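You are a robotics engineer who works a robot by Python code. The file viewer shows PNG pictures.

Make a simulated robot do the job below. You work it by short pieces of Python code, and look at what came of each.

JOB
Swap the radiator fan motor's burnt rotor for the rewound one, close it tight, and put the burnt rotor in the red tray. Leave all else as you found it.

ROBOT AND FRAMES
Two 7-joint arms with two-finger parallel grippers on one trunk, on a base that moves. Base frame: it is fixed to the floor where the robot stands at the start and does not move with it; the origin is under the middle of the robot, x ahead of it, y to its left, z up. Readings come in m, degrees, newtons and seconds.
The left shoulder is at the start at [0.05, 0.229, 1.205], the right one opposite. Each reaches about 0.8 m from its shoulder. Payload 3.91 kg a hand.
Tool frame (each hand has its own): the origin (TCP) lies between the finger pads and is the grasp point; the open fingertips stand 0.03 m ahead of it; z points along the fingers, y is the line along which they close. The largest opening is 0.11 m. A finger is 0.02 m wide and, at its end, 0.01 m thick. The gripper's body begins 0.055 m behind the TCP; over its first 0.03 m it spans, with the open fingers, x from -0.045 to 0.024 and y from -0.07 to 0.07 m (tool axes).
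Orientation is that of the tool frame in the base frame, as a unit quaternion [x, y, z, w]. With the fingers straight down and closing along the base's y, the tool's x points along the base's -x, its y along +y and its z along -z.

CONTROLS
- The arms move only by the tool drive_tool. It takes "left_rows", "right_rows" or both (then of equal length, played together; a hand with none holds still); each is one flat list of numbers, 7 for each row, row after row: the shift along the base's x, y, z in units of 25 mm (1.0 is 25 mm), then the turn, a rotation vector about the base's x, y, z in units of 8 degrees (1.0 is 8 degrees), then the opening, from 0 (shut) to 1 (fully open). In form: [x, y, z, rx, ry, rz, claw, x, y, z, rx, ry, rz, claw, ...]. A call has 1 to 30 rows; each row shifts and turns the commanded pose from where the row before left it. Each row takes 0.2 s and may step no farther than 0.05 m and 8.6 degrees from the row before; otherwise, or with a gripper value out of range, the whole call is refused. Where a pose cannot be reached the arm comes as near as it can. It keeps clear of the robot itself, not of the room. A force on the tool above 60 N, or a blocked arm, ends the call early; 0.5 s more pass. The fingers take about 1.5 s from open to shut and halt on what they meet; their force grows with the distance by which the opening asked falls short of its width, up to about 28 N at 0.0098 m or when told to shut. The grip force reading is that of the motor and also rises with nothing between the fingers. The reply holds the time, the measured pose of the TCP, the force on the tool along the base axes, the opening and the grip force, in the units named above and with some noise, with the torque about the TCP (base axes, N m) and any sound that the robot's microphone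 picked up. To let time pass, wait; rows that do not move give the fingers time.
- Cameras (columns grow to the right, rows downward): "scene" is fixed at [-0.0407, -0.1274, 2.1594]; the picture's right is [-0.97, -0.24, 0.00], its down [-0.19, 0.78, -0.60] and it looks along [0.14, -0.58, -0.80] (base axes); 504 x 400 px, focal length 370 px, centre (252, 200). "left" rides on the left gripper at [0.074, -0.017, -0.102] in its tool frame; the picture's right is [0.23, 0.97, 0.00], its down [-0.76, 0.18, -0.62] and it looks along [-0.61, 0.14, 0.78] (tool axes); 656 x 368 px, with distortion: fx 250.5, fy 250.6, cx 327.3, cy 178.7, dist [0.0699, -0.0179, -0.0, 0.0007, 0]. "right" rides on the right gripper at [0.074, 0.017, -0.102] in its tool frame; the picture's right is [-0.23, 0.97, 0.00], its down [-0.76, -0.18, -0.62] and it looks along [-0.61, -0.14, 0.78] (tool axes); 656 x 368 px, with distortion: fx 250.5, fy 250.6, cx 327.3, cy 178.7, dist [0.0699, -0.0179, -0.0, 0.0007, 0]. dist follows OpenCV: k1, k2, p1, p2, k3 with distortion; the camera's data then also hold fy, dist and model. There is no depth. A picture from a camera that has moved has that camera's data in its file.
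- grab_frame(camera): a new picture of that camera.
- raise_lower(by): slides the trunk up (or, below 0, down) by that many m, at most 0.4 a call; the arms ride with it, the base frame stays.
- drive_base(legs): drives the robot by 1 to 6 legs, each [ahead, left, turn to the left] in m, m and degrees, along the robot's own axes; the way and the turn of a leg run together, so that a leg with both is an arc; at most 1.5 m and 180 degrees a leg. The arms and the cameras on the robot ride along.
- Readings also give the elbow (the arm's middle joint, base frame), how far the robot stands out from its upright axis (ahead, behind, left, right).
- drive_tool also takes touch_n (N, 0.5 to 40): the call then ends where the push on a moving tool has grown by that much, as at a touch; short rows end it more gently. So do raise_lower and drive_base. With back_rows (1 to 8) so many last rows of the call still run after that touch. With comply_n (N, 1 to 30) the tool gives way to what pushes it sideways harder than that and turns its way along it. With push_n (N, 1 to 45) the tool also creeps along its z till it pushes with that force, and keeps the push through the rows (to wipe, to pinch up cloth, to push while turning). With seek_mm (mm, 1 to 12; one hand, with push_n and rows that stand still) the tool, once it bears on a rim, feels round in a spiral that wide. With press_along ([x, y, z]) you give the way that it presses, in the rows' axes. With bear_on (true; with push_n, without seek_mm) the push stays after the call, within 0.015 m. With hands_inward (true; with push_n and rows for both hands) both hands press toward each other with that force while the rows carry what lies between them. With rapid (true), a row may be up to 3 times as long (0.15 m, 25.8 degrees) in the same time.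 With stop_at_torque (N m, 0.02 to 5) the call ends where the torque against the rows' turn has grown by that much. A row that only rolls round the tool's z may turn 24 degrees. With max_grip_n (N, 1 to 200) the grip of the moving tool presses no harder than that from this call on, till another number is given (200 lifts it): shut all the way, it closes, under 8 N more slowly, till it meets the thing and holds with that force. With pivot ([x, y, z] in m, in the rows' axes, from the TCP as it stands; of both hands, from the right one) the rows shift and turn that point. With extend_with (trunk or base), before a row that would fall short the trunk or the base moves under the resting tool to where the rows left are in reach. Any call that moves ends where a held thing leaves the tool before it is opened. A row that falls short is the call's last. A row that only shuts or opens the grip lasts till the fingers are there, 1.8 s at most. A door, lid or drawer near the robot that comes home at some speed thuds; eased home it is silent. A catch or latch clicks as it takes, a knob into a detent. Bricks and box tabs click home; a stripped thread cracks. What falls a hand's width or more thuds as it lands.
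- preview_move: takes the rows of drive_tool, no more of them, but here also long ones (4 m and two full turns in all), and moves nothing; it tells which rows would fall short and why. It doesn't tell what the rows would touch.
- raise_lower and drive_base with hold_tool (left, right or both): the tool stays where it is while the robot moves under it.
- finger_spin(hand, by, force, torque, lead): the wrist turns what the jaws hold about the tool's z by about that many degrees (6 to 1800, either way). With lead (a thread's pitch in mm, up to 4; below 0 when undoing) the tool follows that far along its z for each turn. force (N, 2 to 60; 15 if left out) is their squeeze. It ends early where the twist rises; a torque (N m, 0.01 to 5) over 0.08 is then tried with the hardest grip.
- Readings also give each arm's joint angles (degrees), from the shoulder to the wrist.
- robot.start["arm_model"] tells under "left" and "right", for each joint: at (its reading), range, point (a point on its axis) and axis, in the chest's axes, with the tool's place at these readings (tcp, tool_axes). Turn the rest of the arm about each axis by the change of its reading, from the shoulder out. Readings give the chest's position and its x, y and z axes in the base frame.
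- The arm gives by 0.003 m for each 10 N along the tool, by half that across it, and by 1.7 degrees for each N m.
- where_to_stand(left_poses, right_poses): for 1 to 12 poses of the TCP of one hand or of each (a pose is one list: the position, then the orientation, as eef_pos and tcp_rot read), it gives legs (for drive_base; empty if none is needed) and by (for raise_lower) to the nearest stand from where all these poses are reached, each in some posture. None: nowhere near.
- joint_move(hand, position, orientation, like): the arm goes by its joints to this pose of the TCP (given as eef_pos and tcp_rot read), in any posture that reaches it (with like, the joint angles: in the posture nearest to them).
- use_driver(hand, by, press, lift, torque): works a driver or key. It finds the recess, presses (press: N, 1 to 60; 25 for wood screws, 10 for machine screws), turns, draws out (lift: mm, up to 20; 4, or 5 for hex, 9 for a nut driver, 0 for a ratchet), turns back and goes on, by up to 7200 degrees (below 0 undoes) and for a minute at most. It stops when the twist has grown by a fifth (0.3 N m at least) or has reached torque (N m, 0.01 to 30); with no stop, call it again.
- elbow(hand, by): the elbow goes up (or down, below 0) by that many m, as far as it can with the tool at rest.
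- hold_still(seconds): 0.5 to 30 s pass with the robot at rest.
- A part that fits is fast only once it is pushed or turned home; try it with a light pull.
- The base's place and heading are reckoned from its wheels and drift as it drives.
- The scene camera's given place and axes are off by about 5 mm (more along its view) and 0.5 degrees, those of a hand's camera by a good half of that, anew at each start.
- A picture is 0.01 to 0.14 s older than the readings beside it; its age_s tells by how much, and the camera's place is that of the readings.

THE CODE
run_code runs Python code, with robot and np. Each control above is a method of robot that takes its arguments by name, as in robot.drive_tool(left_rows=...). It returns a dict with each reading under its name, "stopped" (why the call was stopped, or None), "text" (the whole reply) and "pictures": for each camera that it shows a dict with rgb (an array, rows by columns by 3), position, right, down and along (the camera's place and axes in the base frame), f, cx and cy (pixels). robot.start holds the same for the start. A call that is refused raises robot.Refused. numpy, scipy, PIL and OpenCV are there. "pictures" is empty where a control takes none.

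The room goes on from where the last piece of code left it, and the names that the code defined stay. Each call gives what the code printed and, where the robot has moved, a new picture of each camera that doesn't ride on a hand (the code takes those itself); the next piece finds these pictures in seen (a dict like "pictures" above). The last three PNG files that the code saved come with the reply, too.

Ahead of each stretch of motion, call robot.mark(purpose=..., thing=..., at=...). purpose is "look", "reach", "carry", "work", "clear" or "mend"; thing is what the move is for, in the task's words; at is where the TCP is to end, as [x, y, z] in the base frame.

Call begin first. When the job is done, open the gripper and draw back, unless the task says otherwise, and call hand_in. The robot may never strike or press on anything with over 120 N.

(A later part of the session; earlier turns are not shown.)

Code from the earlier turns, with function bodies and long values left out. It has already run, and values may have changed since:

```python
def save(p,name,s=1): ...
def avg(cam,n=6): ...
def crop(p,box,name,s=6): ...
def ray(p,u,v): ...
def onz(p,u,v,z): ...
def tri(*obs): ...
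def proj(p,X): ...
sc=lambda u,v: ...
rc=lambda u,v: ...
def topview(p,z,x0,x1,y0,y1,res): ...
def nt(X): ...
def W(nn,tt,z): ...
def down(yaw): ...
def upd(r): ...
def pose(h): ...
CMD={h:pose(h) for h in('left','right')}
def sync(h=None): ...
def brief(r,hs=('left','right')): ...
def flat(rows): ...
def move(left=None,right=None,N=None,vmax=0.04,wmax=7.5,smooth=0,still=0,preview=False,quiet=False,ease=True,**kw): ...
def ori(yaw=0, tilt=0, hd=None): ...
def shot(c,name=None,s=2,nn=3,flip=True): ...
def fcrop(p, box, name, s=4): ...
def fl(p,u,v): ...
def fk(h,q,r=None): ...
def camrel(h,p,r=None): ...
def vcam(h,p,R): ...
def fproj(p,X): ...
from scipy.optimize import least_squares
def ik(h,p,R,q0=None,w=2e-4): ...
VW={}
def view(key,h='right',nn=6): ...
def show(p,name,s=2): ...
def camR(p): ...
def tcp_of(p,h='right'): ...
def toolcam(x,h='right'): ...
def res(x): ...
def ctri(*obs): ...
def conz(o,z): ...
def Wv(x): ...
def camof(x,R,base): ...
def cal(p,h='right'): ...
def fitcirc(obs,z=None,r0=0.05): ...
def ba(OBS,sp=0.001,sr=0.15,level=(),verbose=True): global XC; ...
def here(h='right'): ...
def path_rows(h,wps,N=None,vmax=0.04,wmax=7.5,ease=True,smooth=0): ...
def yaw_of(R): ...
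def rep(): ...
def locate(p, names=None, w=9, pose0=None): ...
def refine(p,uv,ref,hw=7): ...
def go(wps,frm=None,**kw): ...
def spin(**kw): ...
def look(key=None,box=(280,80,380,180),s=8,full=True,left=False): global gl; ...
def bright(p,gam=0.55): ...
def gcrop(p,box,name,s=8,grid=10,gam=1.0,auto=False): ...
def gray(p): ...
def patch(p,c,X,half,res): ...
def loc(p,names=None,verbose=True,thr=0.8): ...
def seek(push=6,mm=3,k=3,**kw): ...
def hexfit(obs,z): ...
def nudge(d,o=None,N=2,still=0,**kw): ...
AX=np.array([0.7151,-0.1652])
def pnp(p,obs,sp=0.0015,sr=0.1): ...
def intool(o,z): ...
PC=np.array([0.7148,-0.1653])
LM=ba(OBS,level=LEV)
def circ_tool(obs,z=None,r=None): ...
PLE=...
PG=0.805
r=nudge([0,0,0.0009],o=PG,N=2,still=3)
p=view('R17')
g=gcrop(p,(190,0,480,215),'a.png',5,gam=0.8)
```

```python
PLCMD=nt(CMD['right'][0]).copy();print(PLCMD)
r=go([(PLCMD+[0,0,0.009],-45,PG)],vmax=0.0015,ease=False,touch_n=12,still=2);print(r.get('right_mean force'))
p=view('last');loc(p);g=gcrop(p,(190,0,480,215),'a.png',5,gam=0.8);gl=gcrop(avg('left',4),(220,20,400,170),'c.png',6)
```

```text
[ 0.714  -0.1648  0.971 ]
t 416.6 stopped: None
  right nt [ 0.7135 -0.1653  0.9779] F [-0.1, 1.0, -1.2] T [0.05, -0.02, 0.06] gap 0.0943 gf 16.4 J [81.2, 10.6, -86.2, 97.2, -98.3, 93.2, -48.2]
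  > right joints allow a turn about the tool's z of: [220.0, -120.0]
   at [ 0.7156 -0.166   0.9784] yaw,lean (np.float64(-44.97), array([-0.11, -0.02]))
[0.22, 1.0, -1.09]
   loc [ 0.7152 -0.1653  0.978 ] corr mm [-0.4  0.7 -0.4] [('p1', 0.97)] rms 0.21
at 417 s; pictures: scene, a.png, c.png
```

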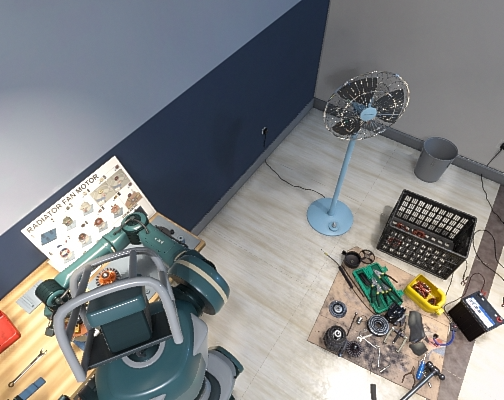

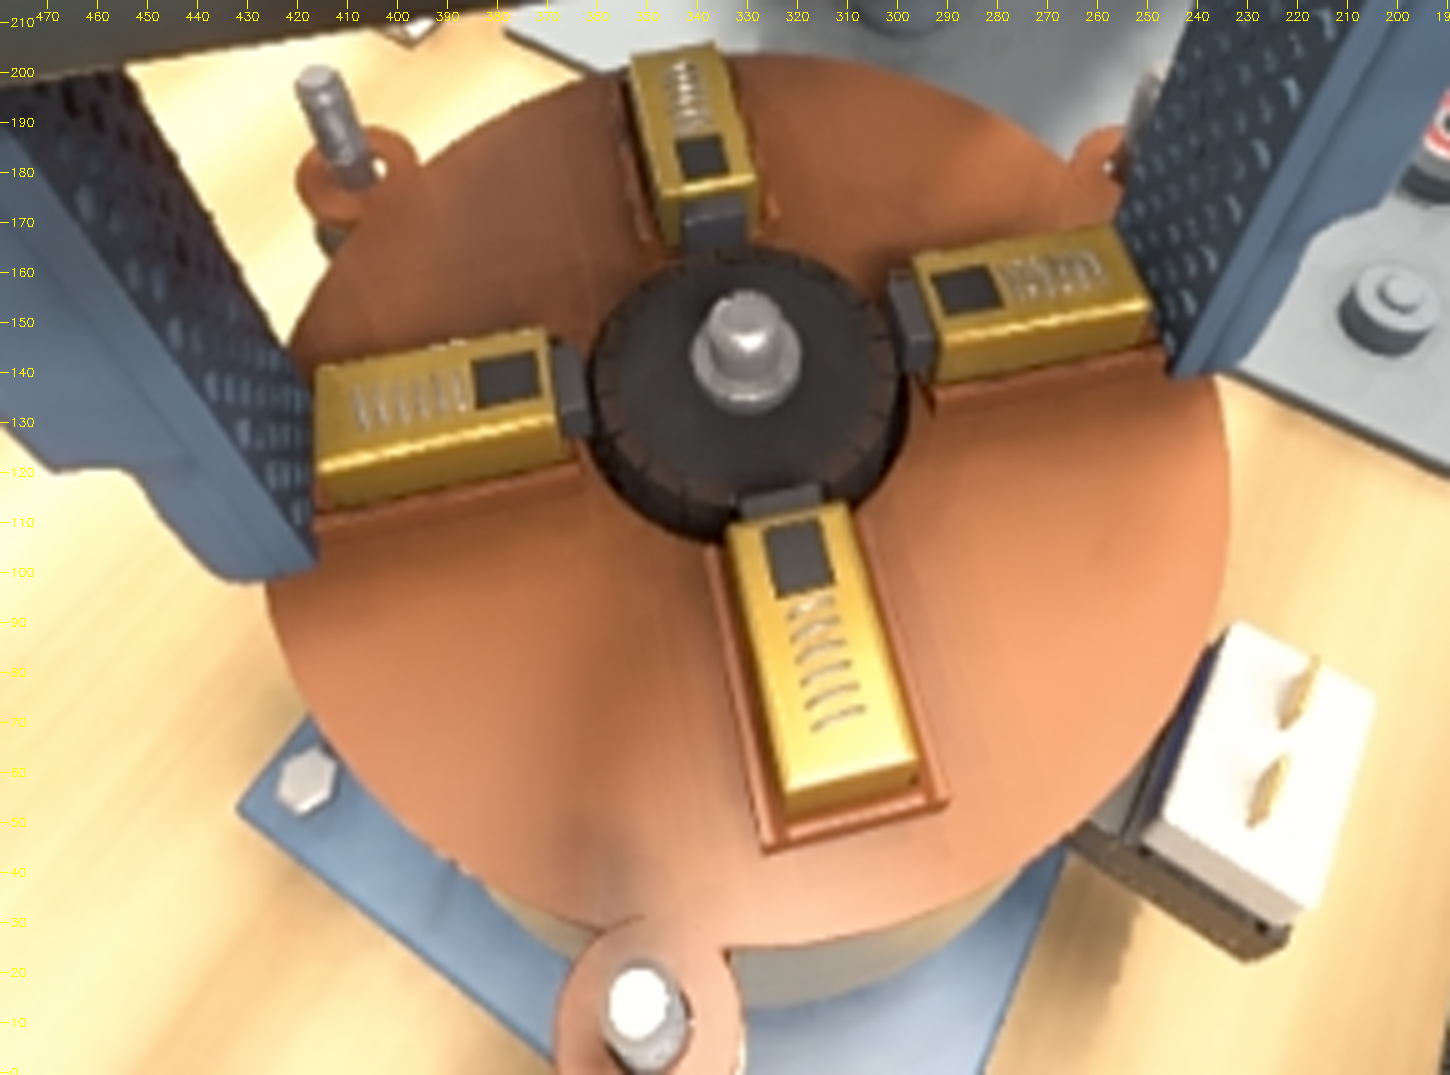

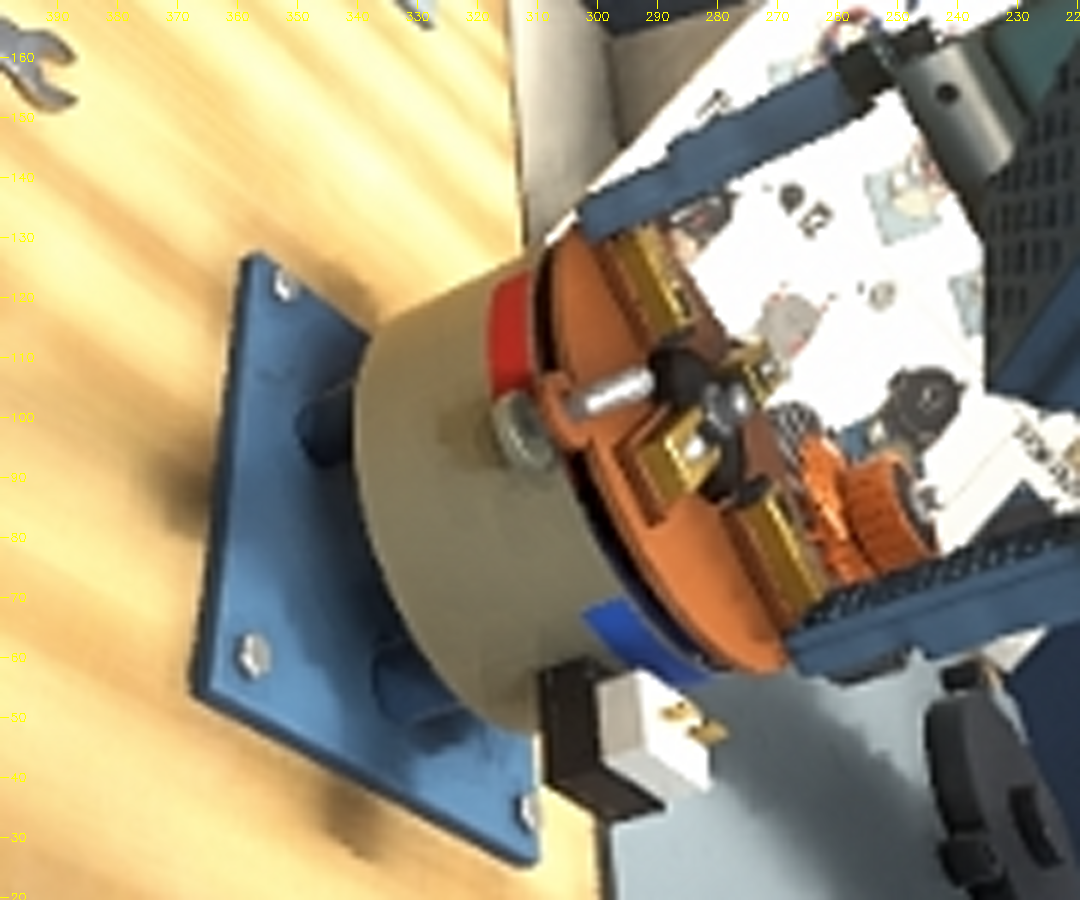

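```python
PLP=np.array([0.752,-0.437])
robot.mark(purpose='carry',thing='brush plate',at=list(W(*PLP,0.888)))
r=go([(PLCMD+[0,0,0.036],-45,PG)],vmax=0.003,ease=False,touch_n=6)
p=view('plfree');g=gcrop(p,(190,0,480,215),'a.png',5,gam=0.8)
if not r['stopped']:
    r=go([(PLCMD+[0,0,0.058],-45,PG),((0.735,-0.30,1.03),-45,PG),((*PLP,1.01),-45,PG),((*PLP,0.90),-45,PG)],vmax=0.025,smooth=1.0)
    p=view('last');show(p,'b.png')
```

```text
t 419.0 stopped: None
  right nt [ 0.7141 -0.1655  1.0066] F [0.8, 0.4, -2.1] T [0.02, 0.0, 0.06] gap 0.0943 gf 15.5 J [83.7, 10.5, -84.0, 97.6, -95.5, 95.7, -47.7]
  > right joints allow a turn about the tool's z of: [220.0, -120.0]
   at [ 0.7149 -0.1657  1.0068] yaw,lean (np.float64(-45.14), array([ 0.  , -0.13]))
t 423.1 stopped: None
  right nt [ 0.7507 -0.4388  0.8996] F [-0.6, 0.4, -0.9] T [0.04, 0.03, 0.01] gap 0.0943 gf 16.2 J [69.3, 54.4, -84.6, 107.3, -104.9, 82.8, -80.9]
  > right joints allow a turn about the tool's z of: [270.0, -90.0]
   at [ 0.7525 -0.4396  0.8989] yaw,lean (np.float64(-45.08), array([-0.07, -0.02]))
at 423 s; pictures: scene, a.png, b.png
```

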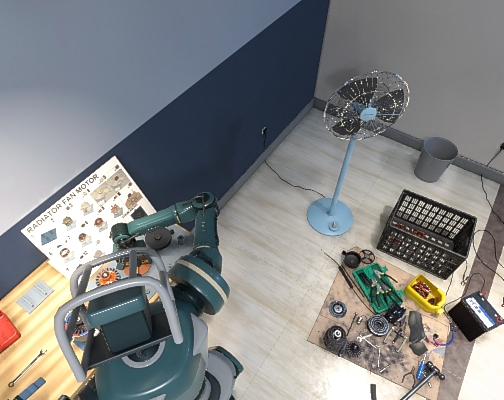

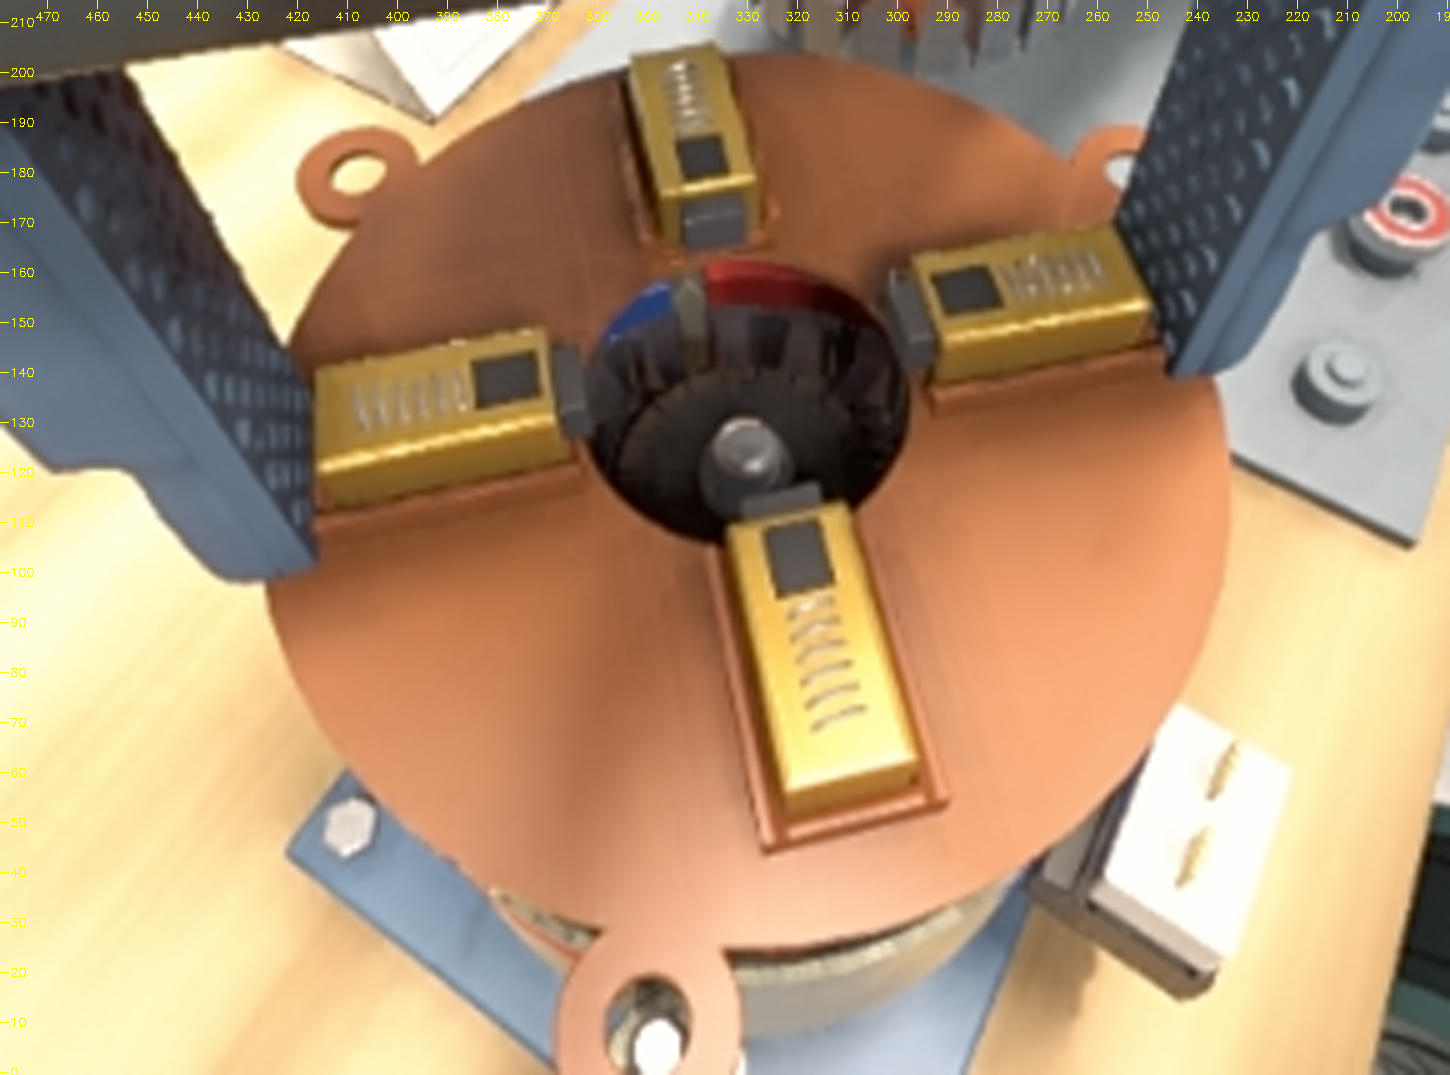

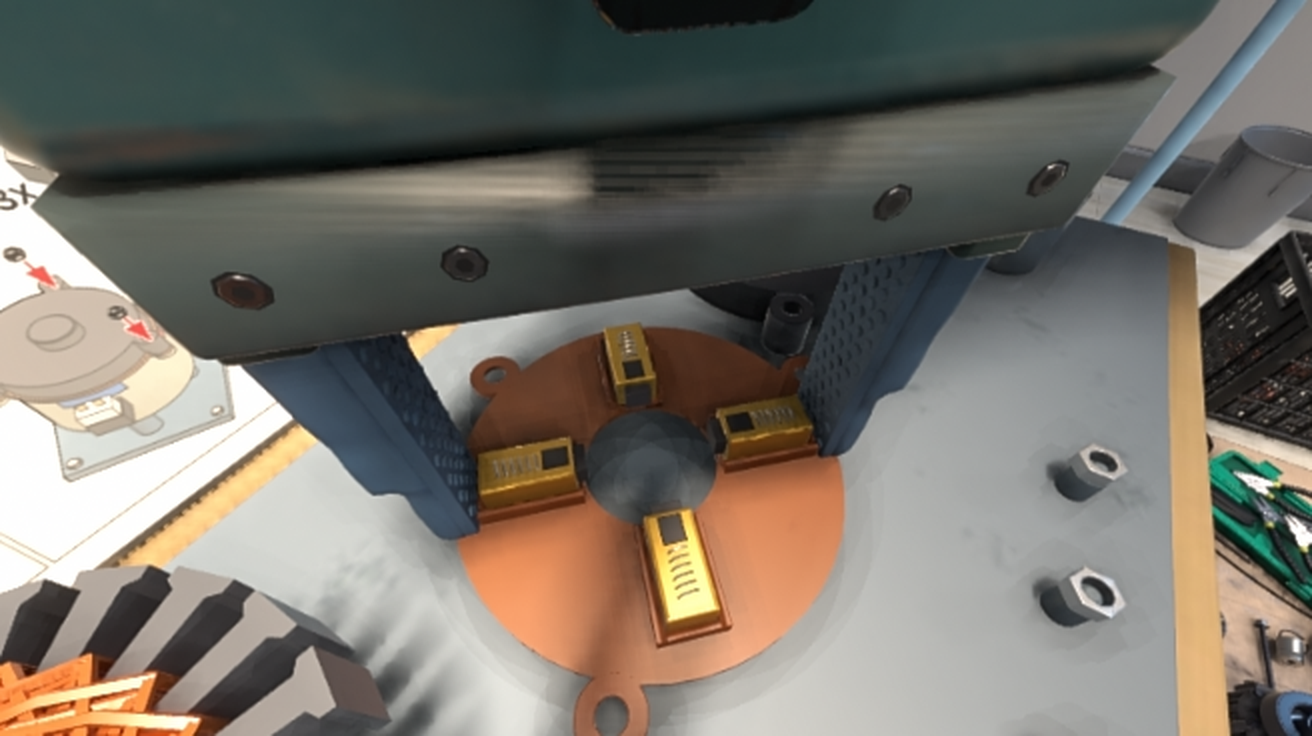

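```python
r=go([((*PLP,0.884),-45,PG)],vmax=0.002,ease=False,touch_n=3,still=0)
p=view('plpark');show(p,'b.png')
```

```text
t 425.3 stopped: stopped in row 8 (right hand): the force on the tool changed by as much as was asked; the commanded pose now lies on the row's line, as far along as the tool got
  right nt [ 0.7524 -0.4368  0.8889] F [0.2, 0.2, -0.7] T [-0.07, 0.05, -0.02] gap 0.0943 gf 16.0 J [68.3, 53.6, -85.0, 106.1, -105.9, 81.7, -81.1]
  > right joints allow a turn about the tool's z of: [260.0, -90.0]
  > stopped in row 8 (right hand): the force on the tool changed by as much as was asked; the commanded pose now lies on the row's line, as far along as the tool got
   at [ 0.7532 -0.4383  0.8888] yaw,lean (np.float64(-45.04), array([ 0.09, -0.03]))
at 425 s; pictures: scene, b.png
```

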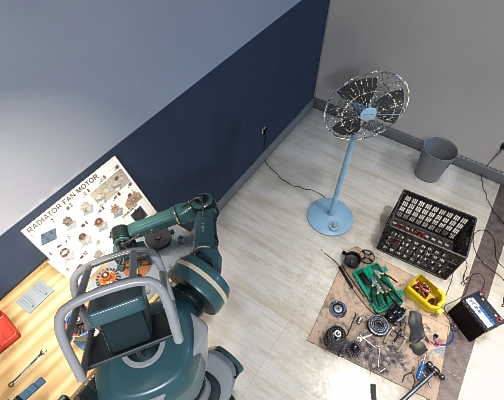

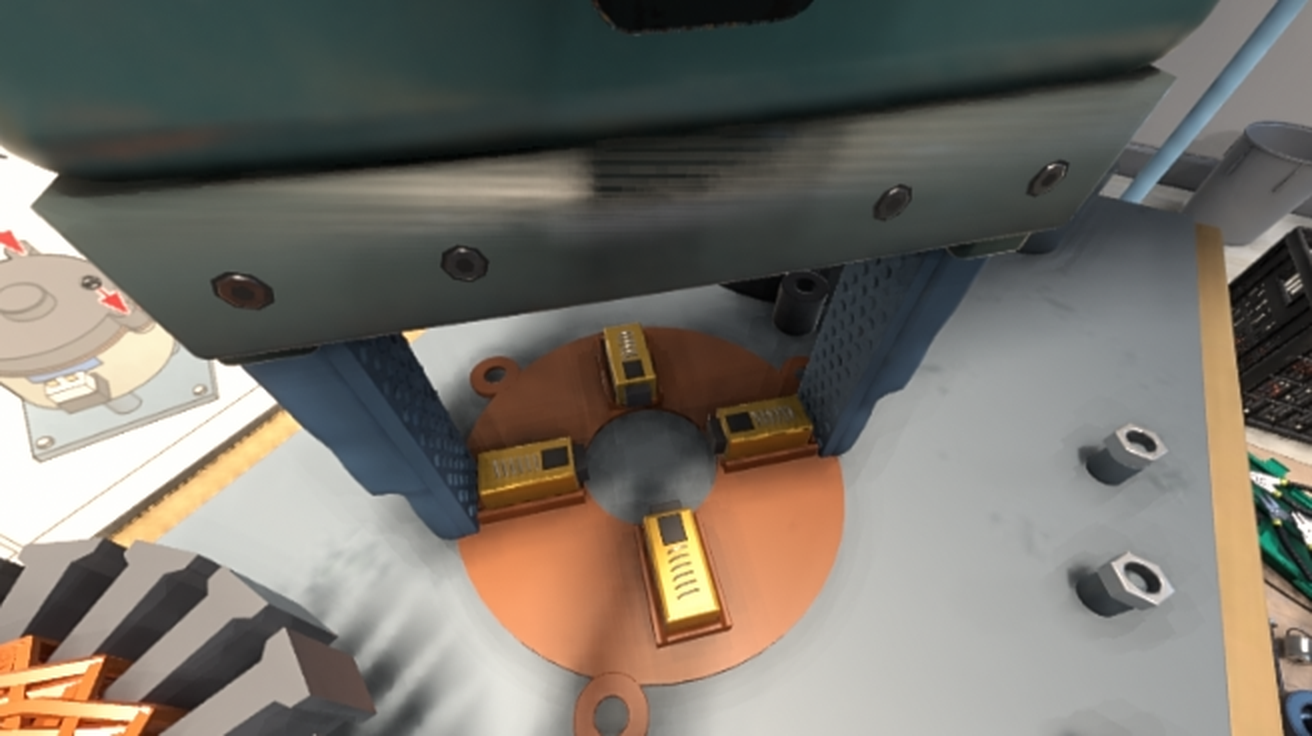

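```python
PLPARK=nt(CMD['right'][0]).copy();x=PLPARK
robot.mark(purpose='clear',thing='brush plate',at=list(W(x[0],x[1],0.93)))
r=go([(None,None,0.935)],N=1,quiet=True)
robot.mark(purpose='reach',thing='burnt rotor',at=list(W(*AX,0.968)))
r=go([((x[0],x[1],0.93),-45,0.935),((x[0]-0.01,x[1]+0.01,1.01),-35,0.85),((*AX,1.025),0,0.42),((*AX,1.002),0,0.42)],smooth=0.6,still=1)
p=view('R18');loc(p,['p1','p3','boltFR','conn']);show(p,'b.png');g=gcrop(p,(215,0,455,205),'a.png',6,gam=0.65);gl=gcrop(avg('left',4),(220,20,400,170),'c.png',6,gam=0.7)
```

```text
at [ 0.7531 -0.4383  0.8887] yaw,lean (np.float64(-45.03), array([ 0.08, -0.04]))
t 428.9 stopped: None
  right nt [ 0.7147 -0.1668  1.0018] F [-0.2, 0.0, 0.5] T [0.01, 0.01, 0.04] gap 0.0458 gf 0.1 J [82.3, 10.6, -83.6, 97.6, -97.0, 96.0, -92.8]
  > right joints allow a turn about the tool's z of: [270.0, -80.0]
   at [ 0.7142 -0.1664  1.0006] yaw,lean (np.float64(-0.26), array([-0.05, -0.1 ]))
   loc [ 0.7153 -0.1665  1.0013] corr mm [ 1.1 -0.   0.8] [('p3', 0.98), ('boltFR', 0.99)] rms 0.37
at 429 s; pictures: scene, b.png, a.png, c.png
```

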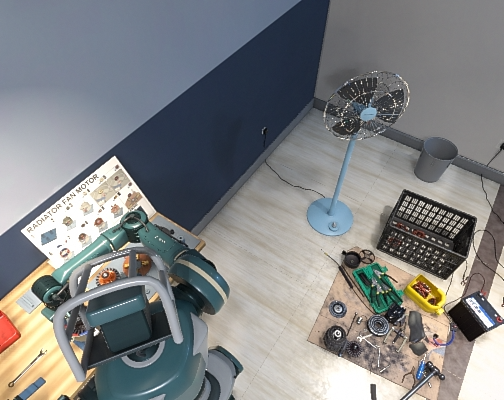

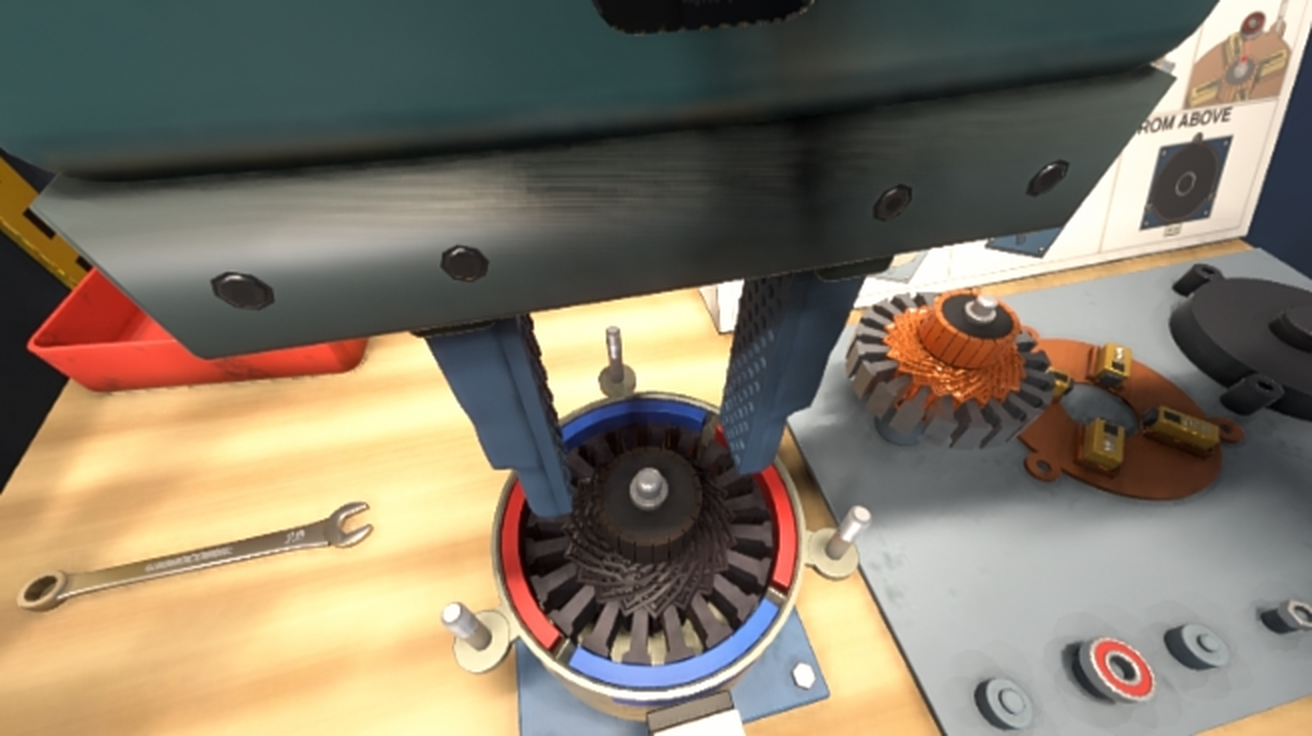

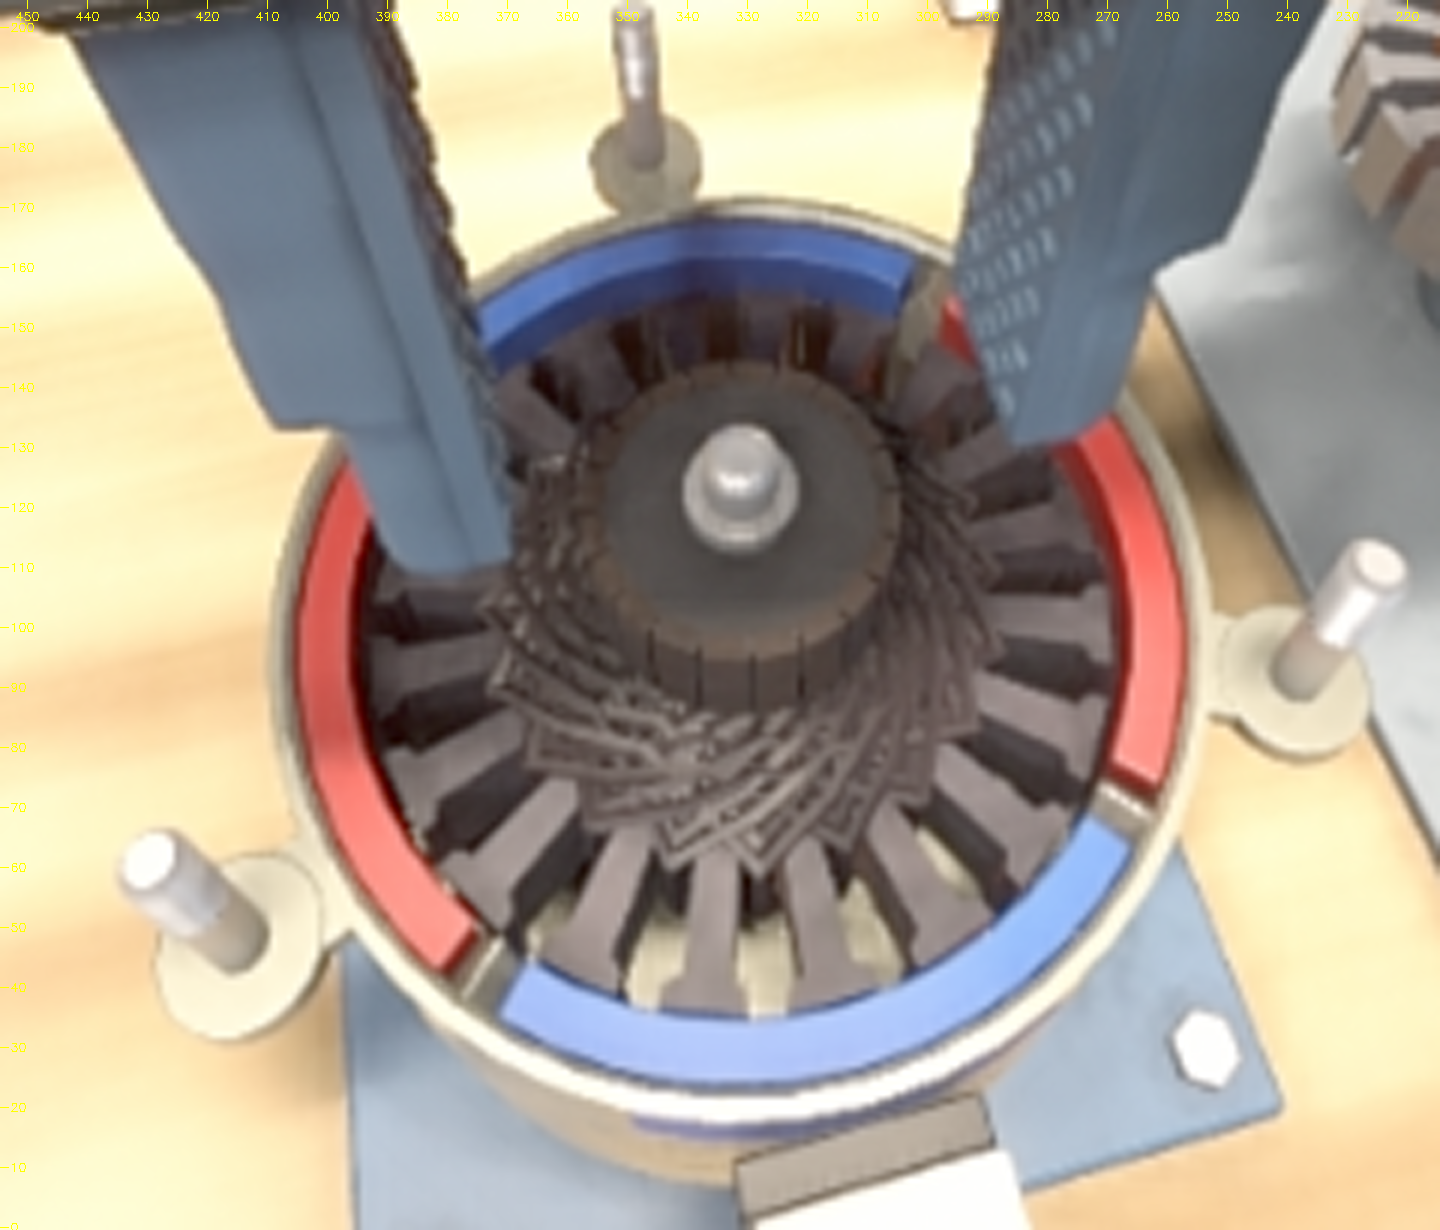

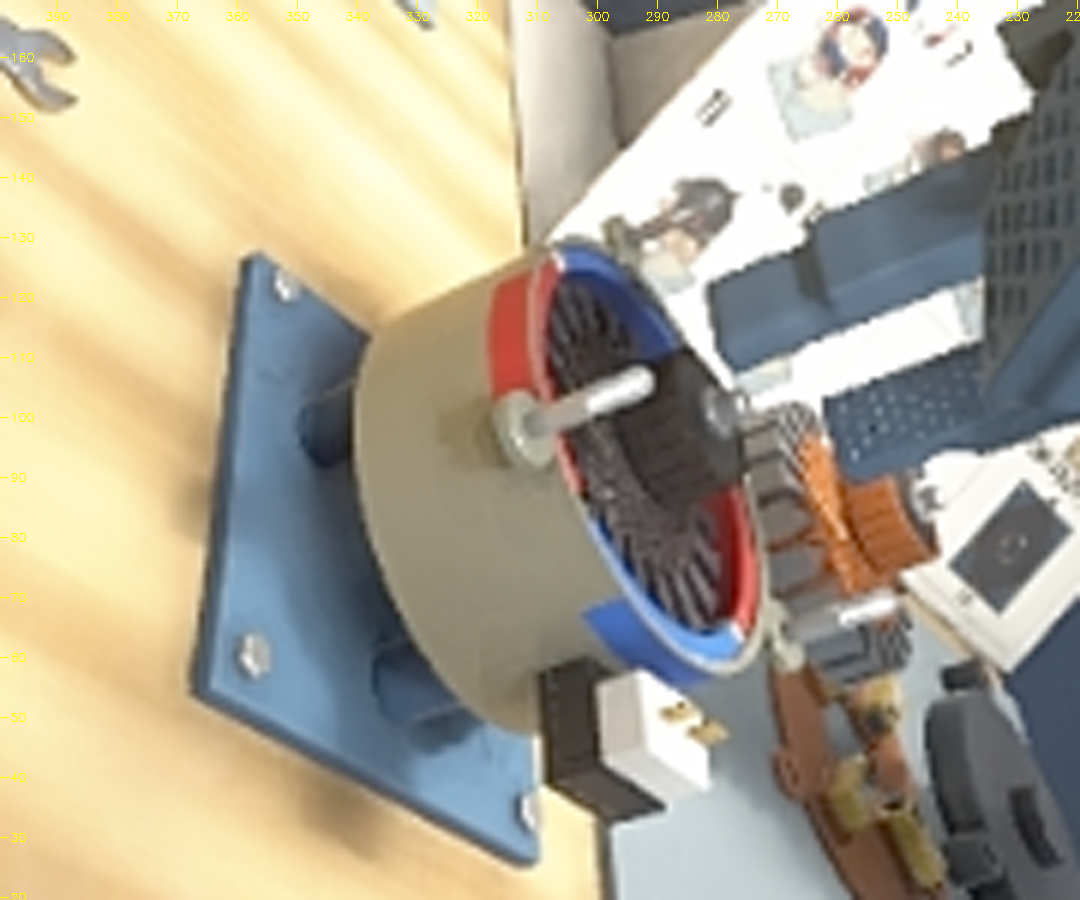

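```python
R18=VW['R18']
x=pnp(R18,[(LM['A'],g(1375,566)),(LM['B'],g(149,859)),(LM['boltFR'],g(1206,1049)),(LM['shaft'],g(741,447))])
def zat(o,C,r):
    # height at which the ray first meets the upright cylinder (C,r)
    oo,d=ray(cal(o[0]),*o[1:]);oo=nt(oo);d=nt(d);a=d[:2]@d[:2];b=2*d[:2]@(oo[:2]-C);c=(oo[:2]-C)@(oo[:2]-C)-r*r
    s=(-b-np.sqrt(b*b-4*a*c))/(2*a);return oo[2]+s*d[2]
print('comm bottom',zat(g(755,708),AX,0.017),'top',zat(g(755,657),AX,0.017))
print('can',fitcirc([g(*a) for a in [(268,680),(285,530),(330,440),(480,285),(620,210),(760,196),(900,232),(1130,400),(1200,540),(1210,680),(1150,880),(1040,1010),(900,1095),(750,1121),(580,1095),(420,1010),(320,890)]],z=0.937))
print('mag in',fitcirc([g(*a) for a in [(352,650),(372,760),(430,880),(540,962),(640,1008),(750,1020),(880,988),(990,920),(1080,815),(1118,740),(1130,620),(1110,510),(890,288),(760,255),(620,275),(520,330)]],z=0.936))
r=go([((AX[0]+0.0001,AX[1]+0.0005,0.970),0,0.41)],vmax=0.008,touch_n=4,still=1)
p=view('rot0');loc(p,['p1','p3','boltFR']);g=gcrop(p,(215,0,455,205),'a.png',6,gam=0.65)
```

```text
pnp [ 0.7152 -0.166   1.002 ] corr [1.1 0.5 1.4] res [-0.1  1.4  0.  -0.4 -0.1  0.3  0.1 -1.1]
comm bottom 0.9388934791873005 top 0.9534093524858006
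can (array([ 0.7147, -0.1652,  0.0525,  0.937 ]), 0.00049)
mag in (array([ 0.7144, -0.1652,  0.0438,  0.936 ]), 0.00033)
t 430.9 stopped: None
  right nt [ 0.7136 -0.1659  0.9699] F [0.2, -0.3, 0.5] T [-0.01, 0.03, -0.01] gap 0.0458 gf 0.1 J [79.4, 10.7, -86.4, 97.1, -100.2, 92.9, -93.2]
  > right joints allow a turn about the tool's z of: [270.0, -80.0]
   at [ 0.7148 -0.1656  0.9688] yaw,lean (np.float64(-0.24), array([-0.04, -0.04]))
   loc [ 0.7146 -0.1658  0.9688] corr mm [-0.2 -0.2  0. ] [('boltFR', 0.97)] rms 0.05
at 431 s; pictures: scene, a.png
```

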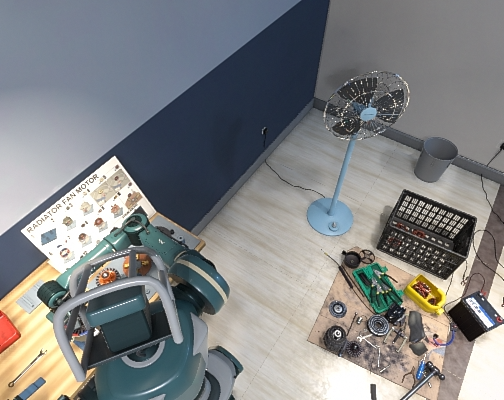

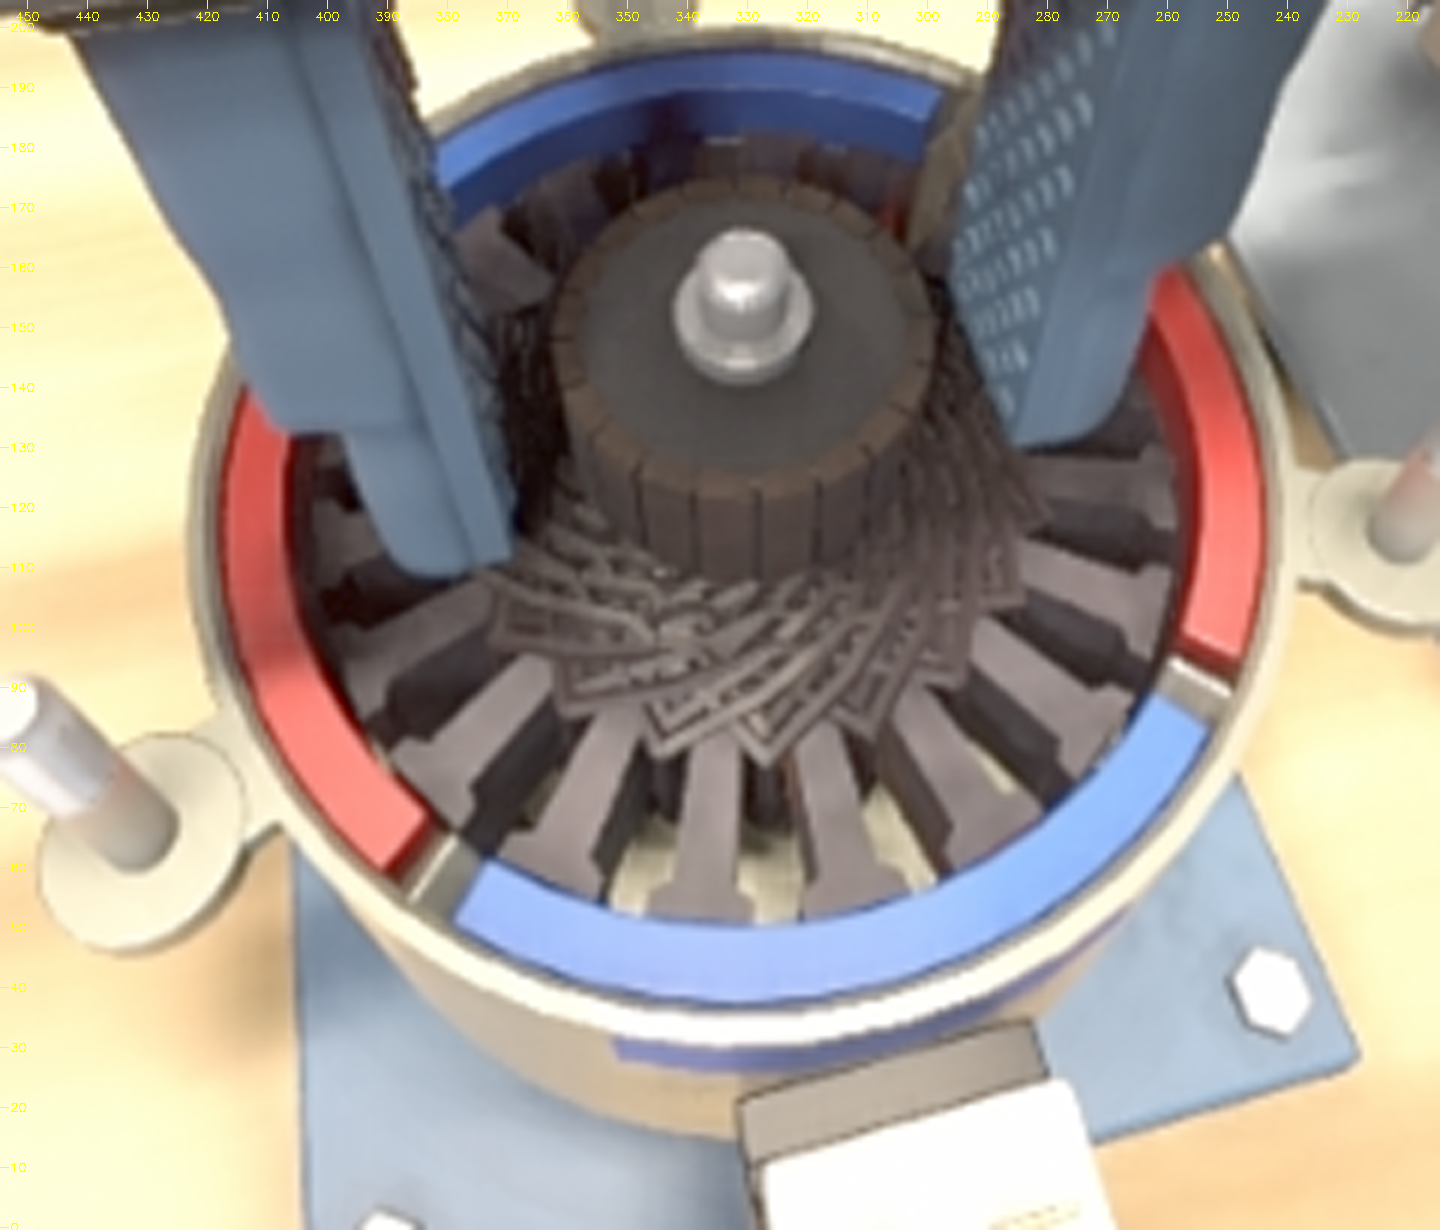

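```python
robot.mark(purpose='work',thing='burnt rotor',at=list(W(*AX,1.075)))
RG=0.15
r=go([(None,None,RG)],N=1,still=2);print(r.get('right_mean force'));ROTCMD=nt(CMD['right'][0]).copy()
p=view('rotgrip');loc(p,['p1','p3','boltFR'])
r=go([(ROTCMD+[0,0,0.012],0,RG)],vmax=0.002,ease=False,touch_n=25,still=2);print(r.get('right_mean force'))
p=view('rot12');loc(p,['p1','p3','boltFR']);g=gcrop(p,(215,0,455,205),'a.png',5,gam=0.65);gl=gcrop(avg('left',4),(220,20,400,170),'c.png',6,gam=0.7)
```

```text
t 431.9 stopped: None
  right nt [ 0.7137 -0.1657  0.9701] F [-0.7, 0.7, 0.9] T [-0.01, 0.02, 0.01] gap 0.0337 gf 28.0 J [79.4, 10.7, -86.4, 97.1, -100.2, 92.9, -93.1]
  > right joints allow a turn about the tool's z of: [270.0, -80.0]
   at [ 0.7148 -0.1655  0.9689] yaw,lean (np.float64(-0.25), array([-0.03, -0.04]))
[-0.19, 0.0, 0.44]
   loc [ 0.7146 -0.1657  0.9689] corr mm [-0.2 -0.2  0. ] [('boltFR', 0.97)] rms 0.05
t 433.9 stopped: None
  right nt [ 0.7141 -0.1652  0.9827] F [-1.1, 0.1, -5.0] T [-0.01, 0.02, 0.04] gap 0.0337 gf 28.3 J [80.6, 10.5, -85.4, 97.2, -98.8, 94.1, -93.0]
  > right joints allow a turn about the tool's z of: [270.0, -80.0]
   at [ 0.7158 -0.1651  0.9819] yaw,lean (np.float64(-0.3), array([-0.03, -0.05]))
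[-0.32, -0.1, -4.53]
   loc [ 0.7152 -0.1654  0.9822] corr mm [-0.6 -0.2  0.4] [('p3', 0.99), ('boltFR', 0.98)] rms 0.55
at 434 s; pictures: scene, a.png, c.png
```

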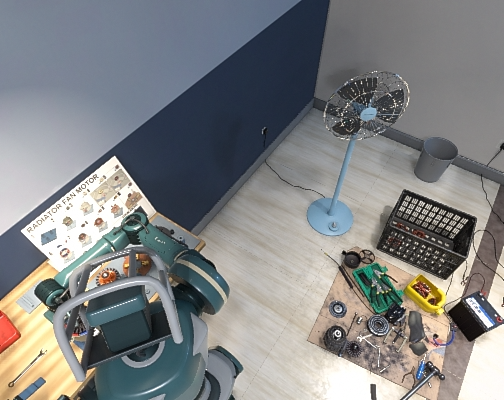

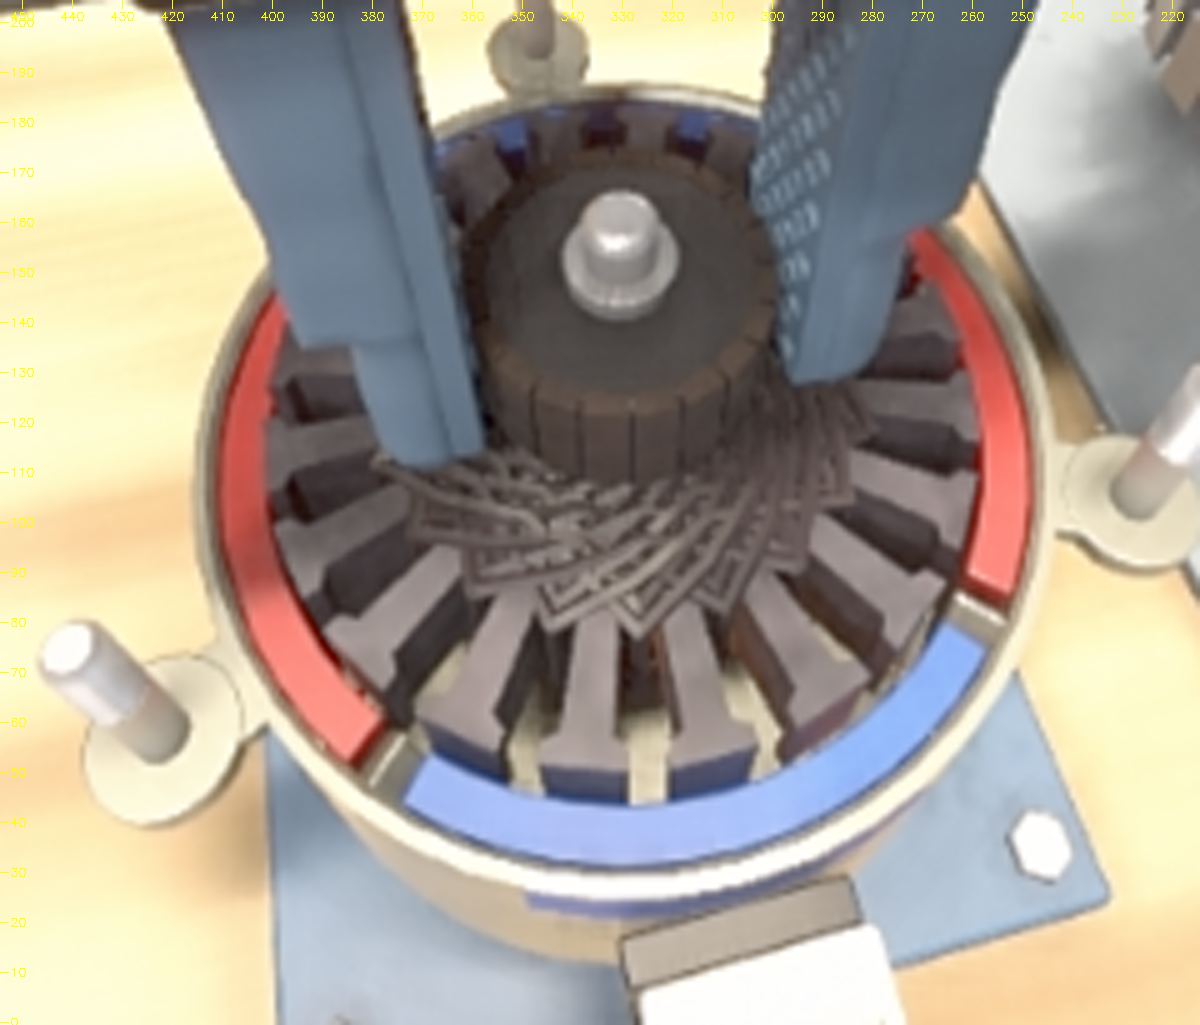

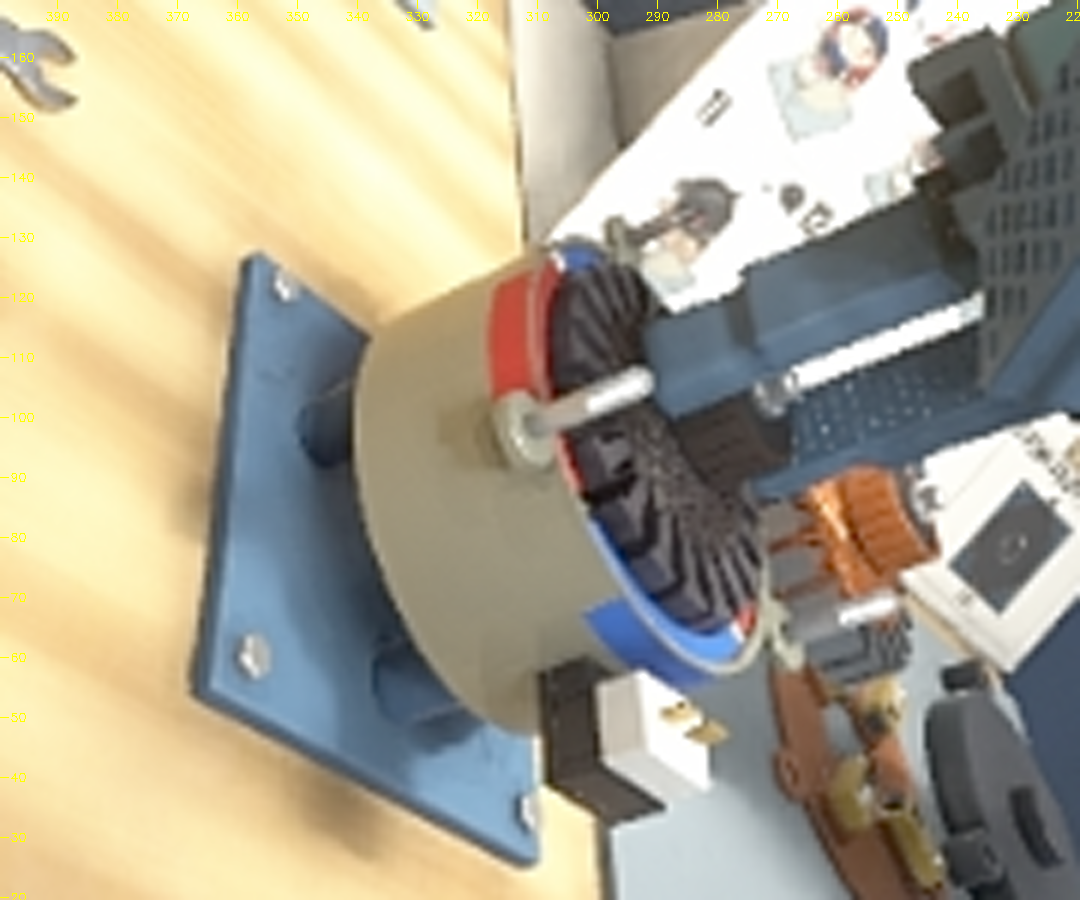

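```python
r=go([(ROTCMD+[0,0,0.04],0,RG)],vmax=0.004,ease=False,touch_n=8,quiet=True);print(r['stopped'])
p=view('rot40');loc(p,['p1','p3','boltFR']);Lrot40=avg('left',4)
if not r['stopped']:
    r=go([(ROTCMD+[0,0,0.115],0,RG)],vmax=0.012,still=2);print(r.get('right_mean force'))
p=view('rot115');loc(p,['p1','p3','boltFR']);g=gcrop(p,(215,0,455,205),'a.png',5,gam=0.65);Lrot115=avg('left',6);gl=gcrop(Lrot115,(190,20,380,170),'c.png',7,gam=0.7)
```

```text
at [ 0.714  -0.1644  1.0098] yaw,lean (np.float64(-0.15), array([-0.02, -0.01]))
None
   loc [ 0.7138 -0.1645  1.0101] corr mm [-0.2 -0.2  0.3] [('p3', 0.99), ('boltFR', 0.99)] rms 0.08
t 438.2 stopped: None
  right nt [ 0.7157 -0.1652  1.0821] F [-0.2, 0.5, -4.8] T [0.04, 0.0, 0.0] gap 0.0337 gf 28.5 J [91.8, 9.7, -79.4, 96.0, -87.1, 100.7, -92.3]
  > right joints allow a turn about the tool's z of: [310.0, -80.0]
   at [ 0.716  -0.1646  1.084 ] yaw,lean (np.float64(-0.27), array([-0.04, -0.01]))
[0.31, -0.28, -4.62]
   loc [ 0.7162 -0.1646  1.084 ] corr mm [ 0.1  0.  -0. ] [('p3', 0.95)] rms 0.03
at 438 s; pictures: scene, a.png, c.png
```

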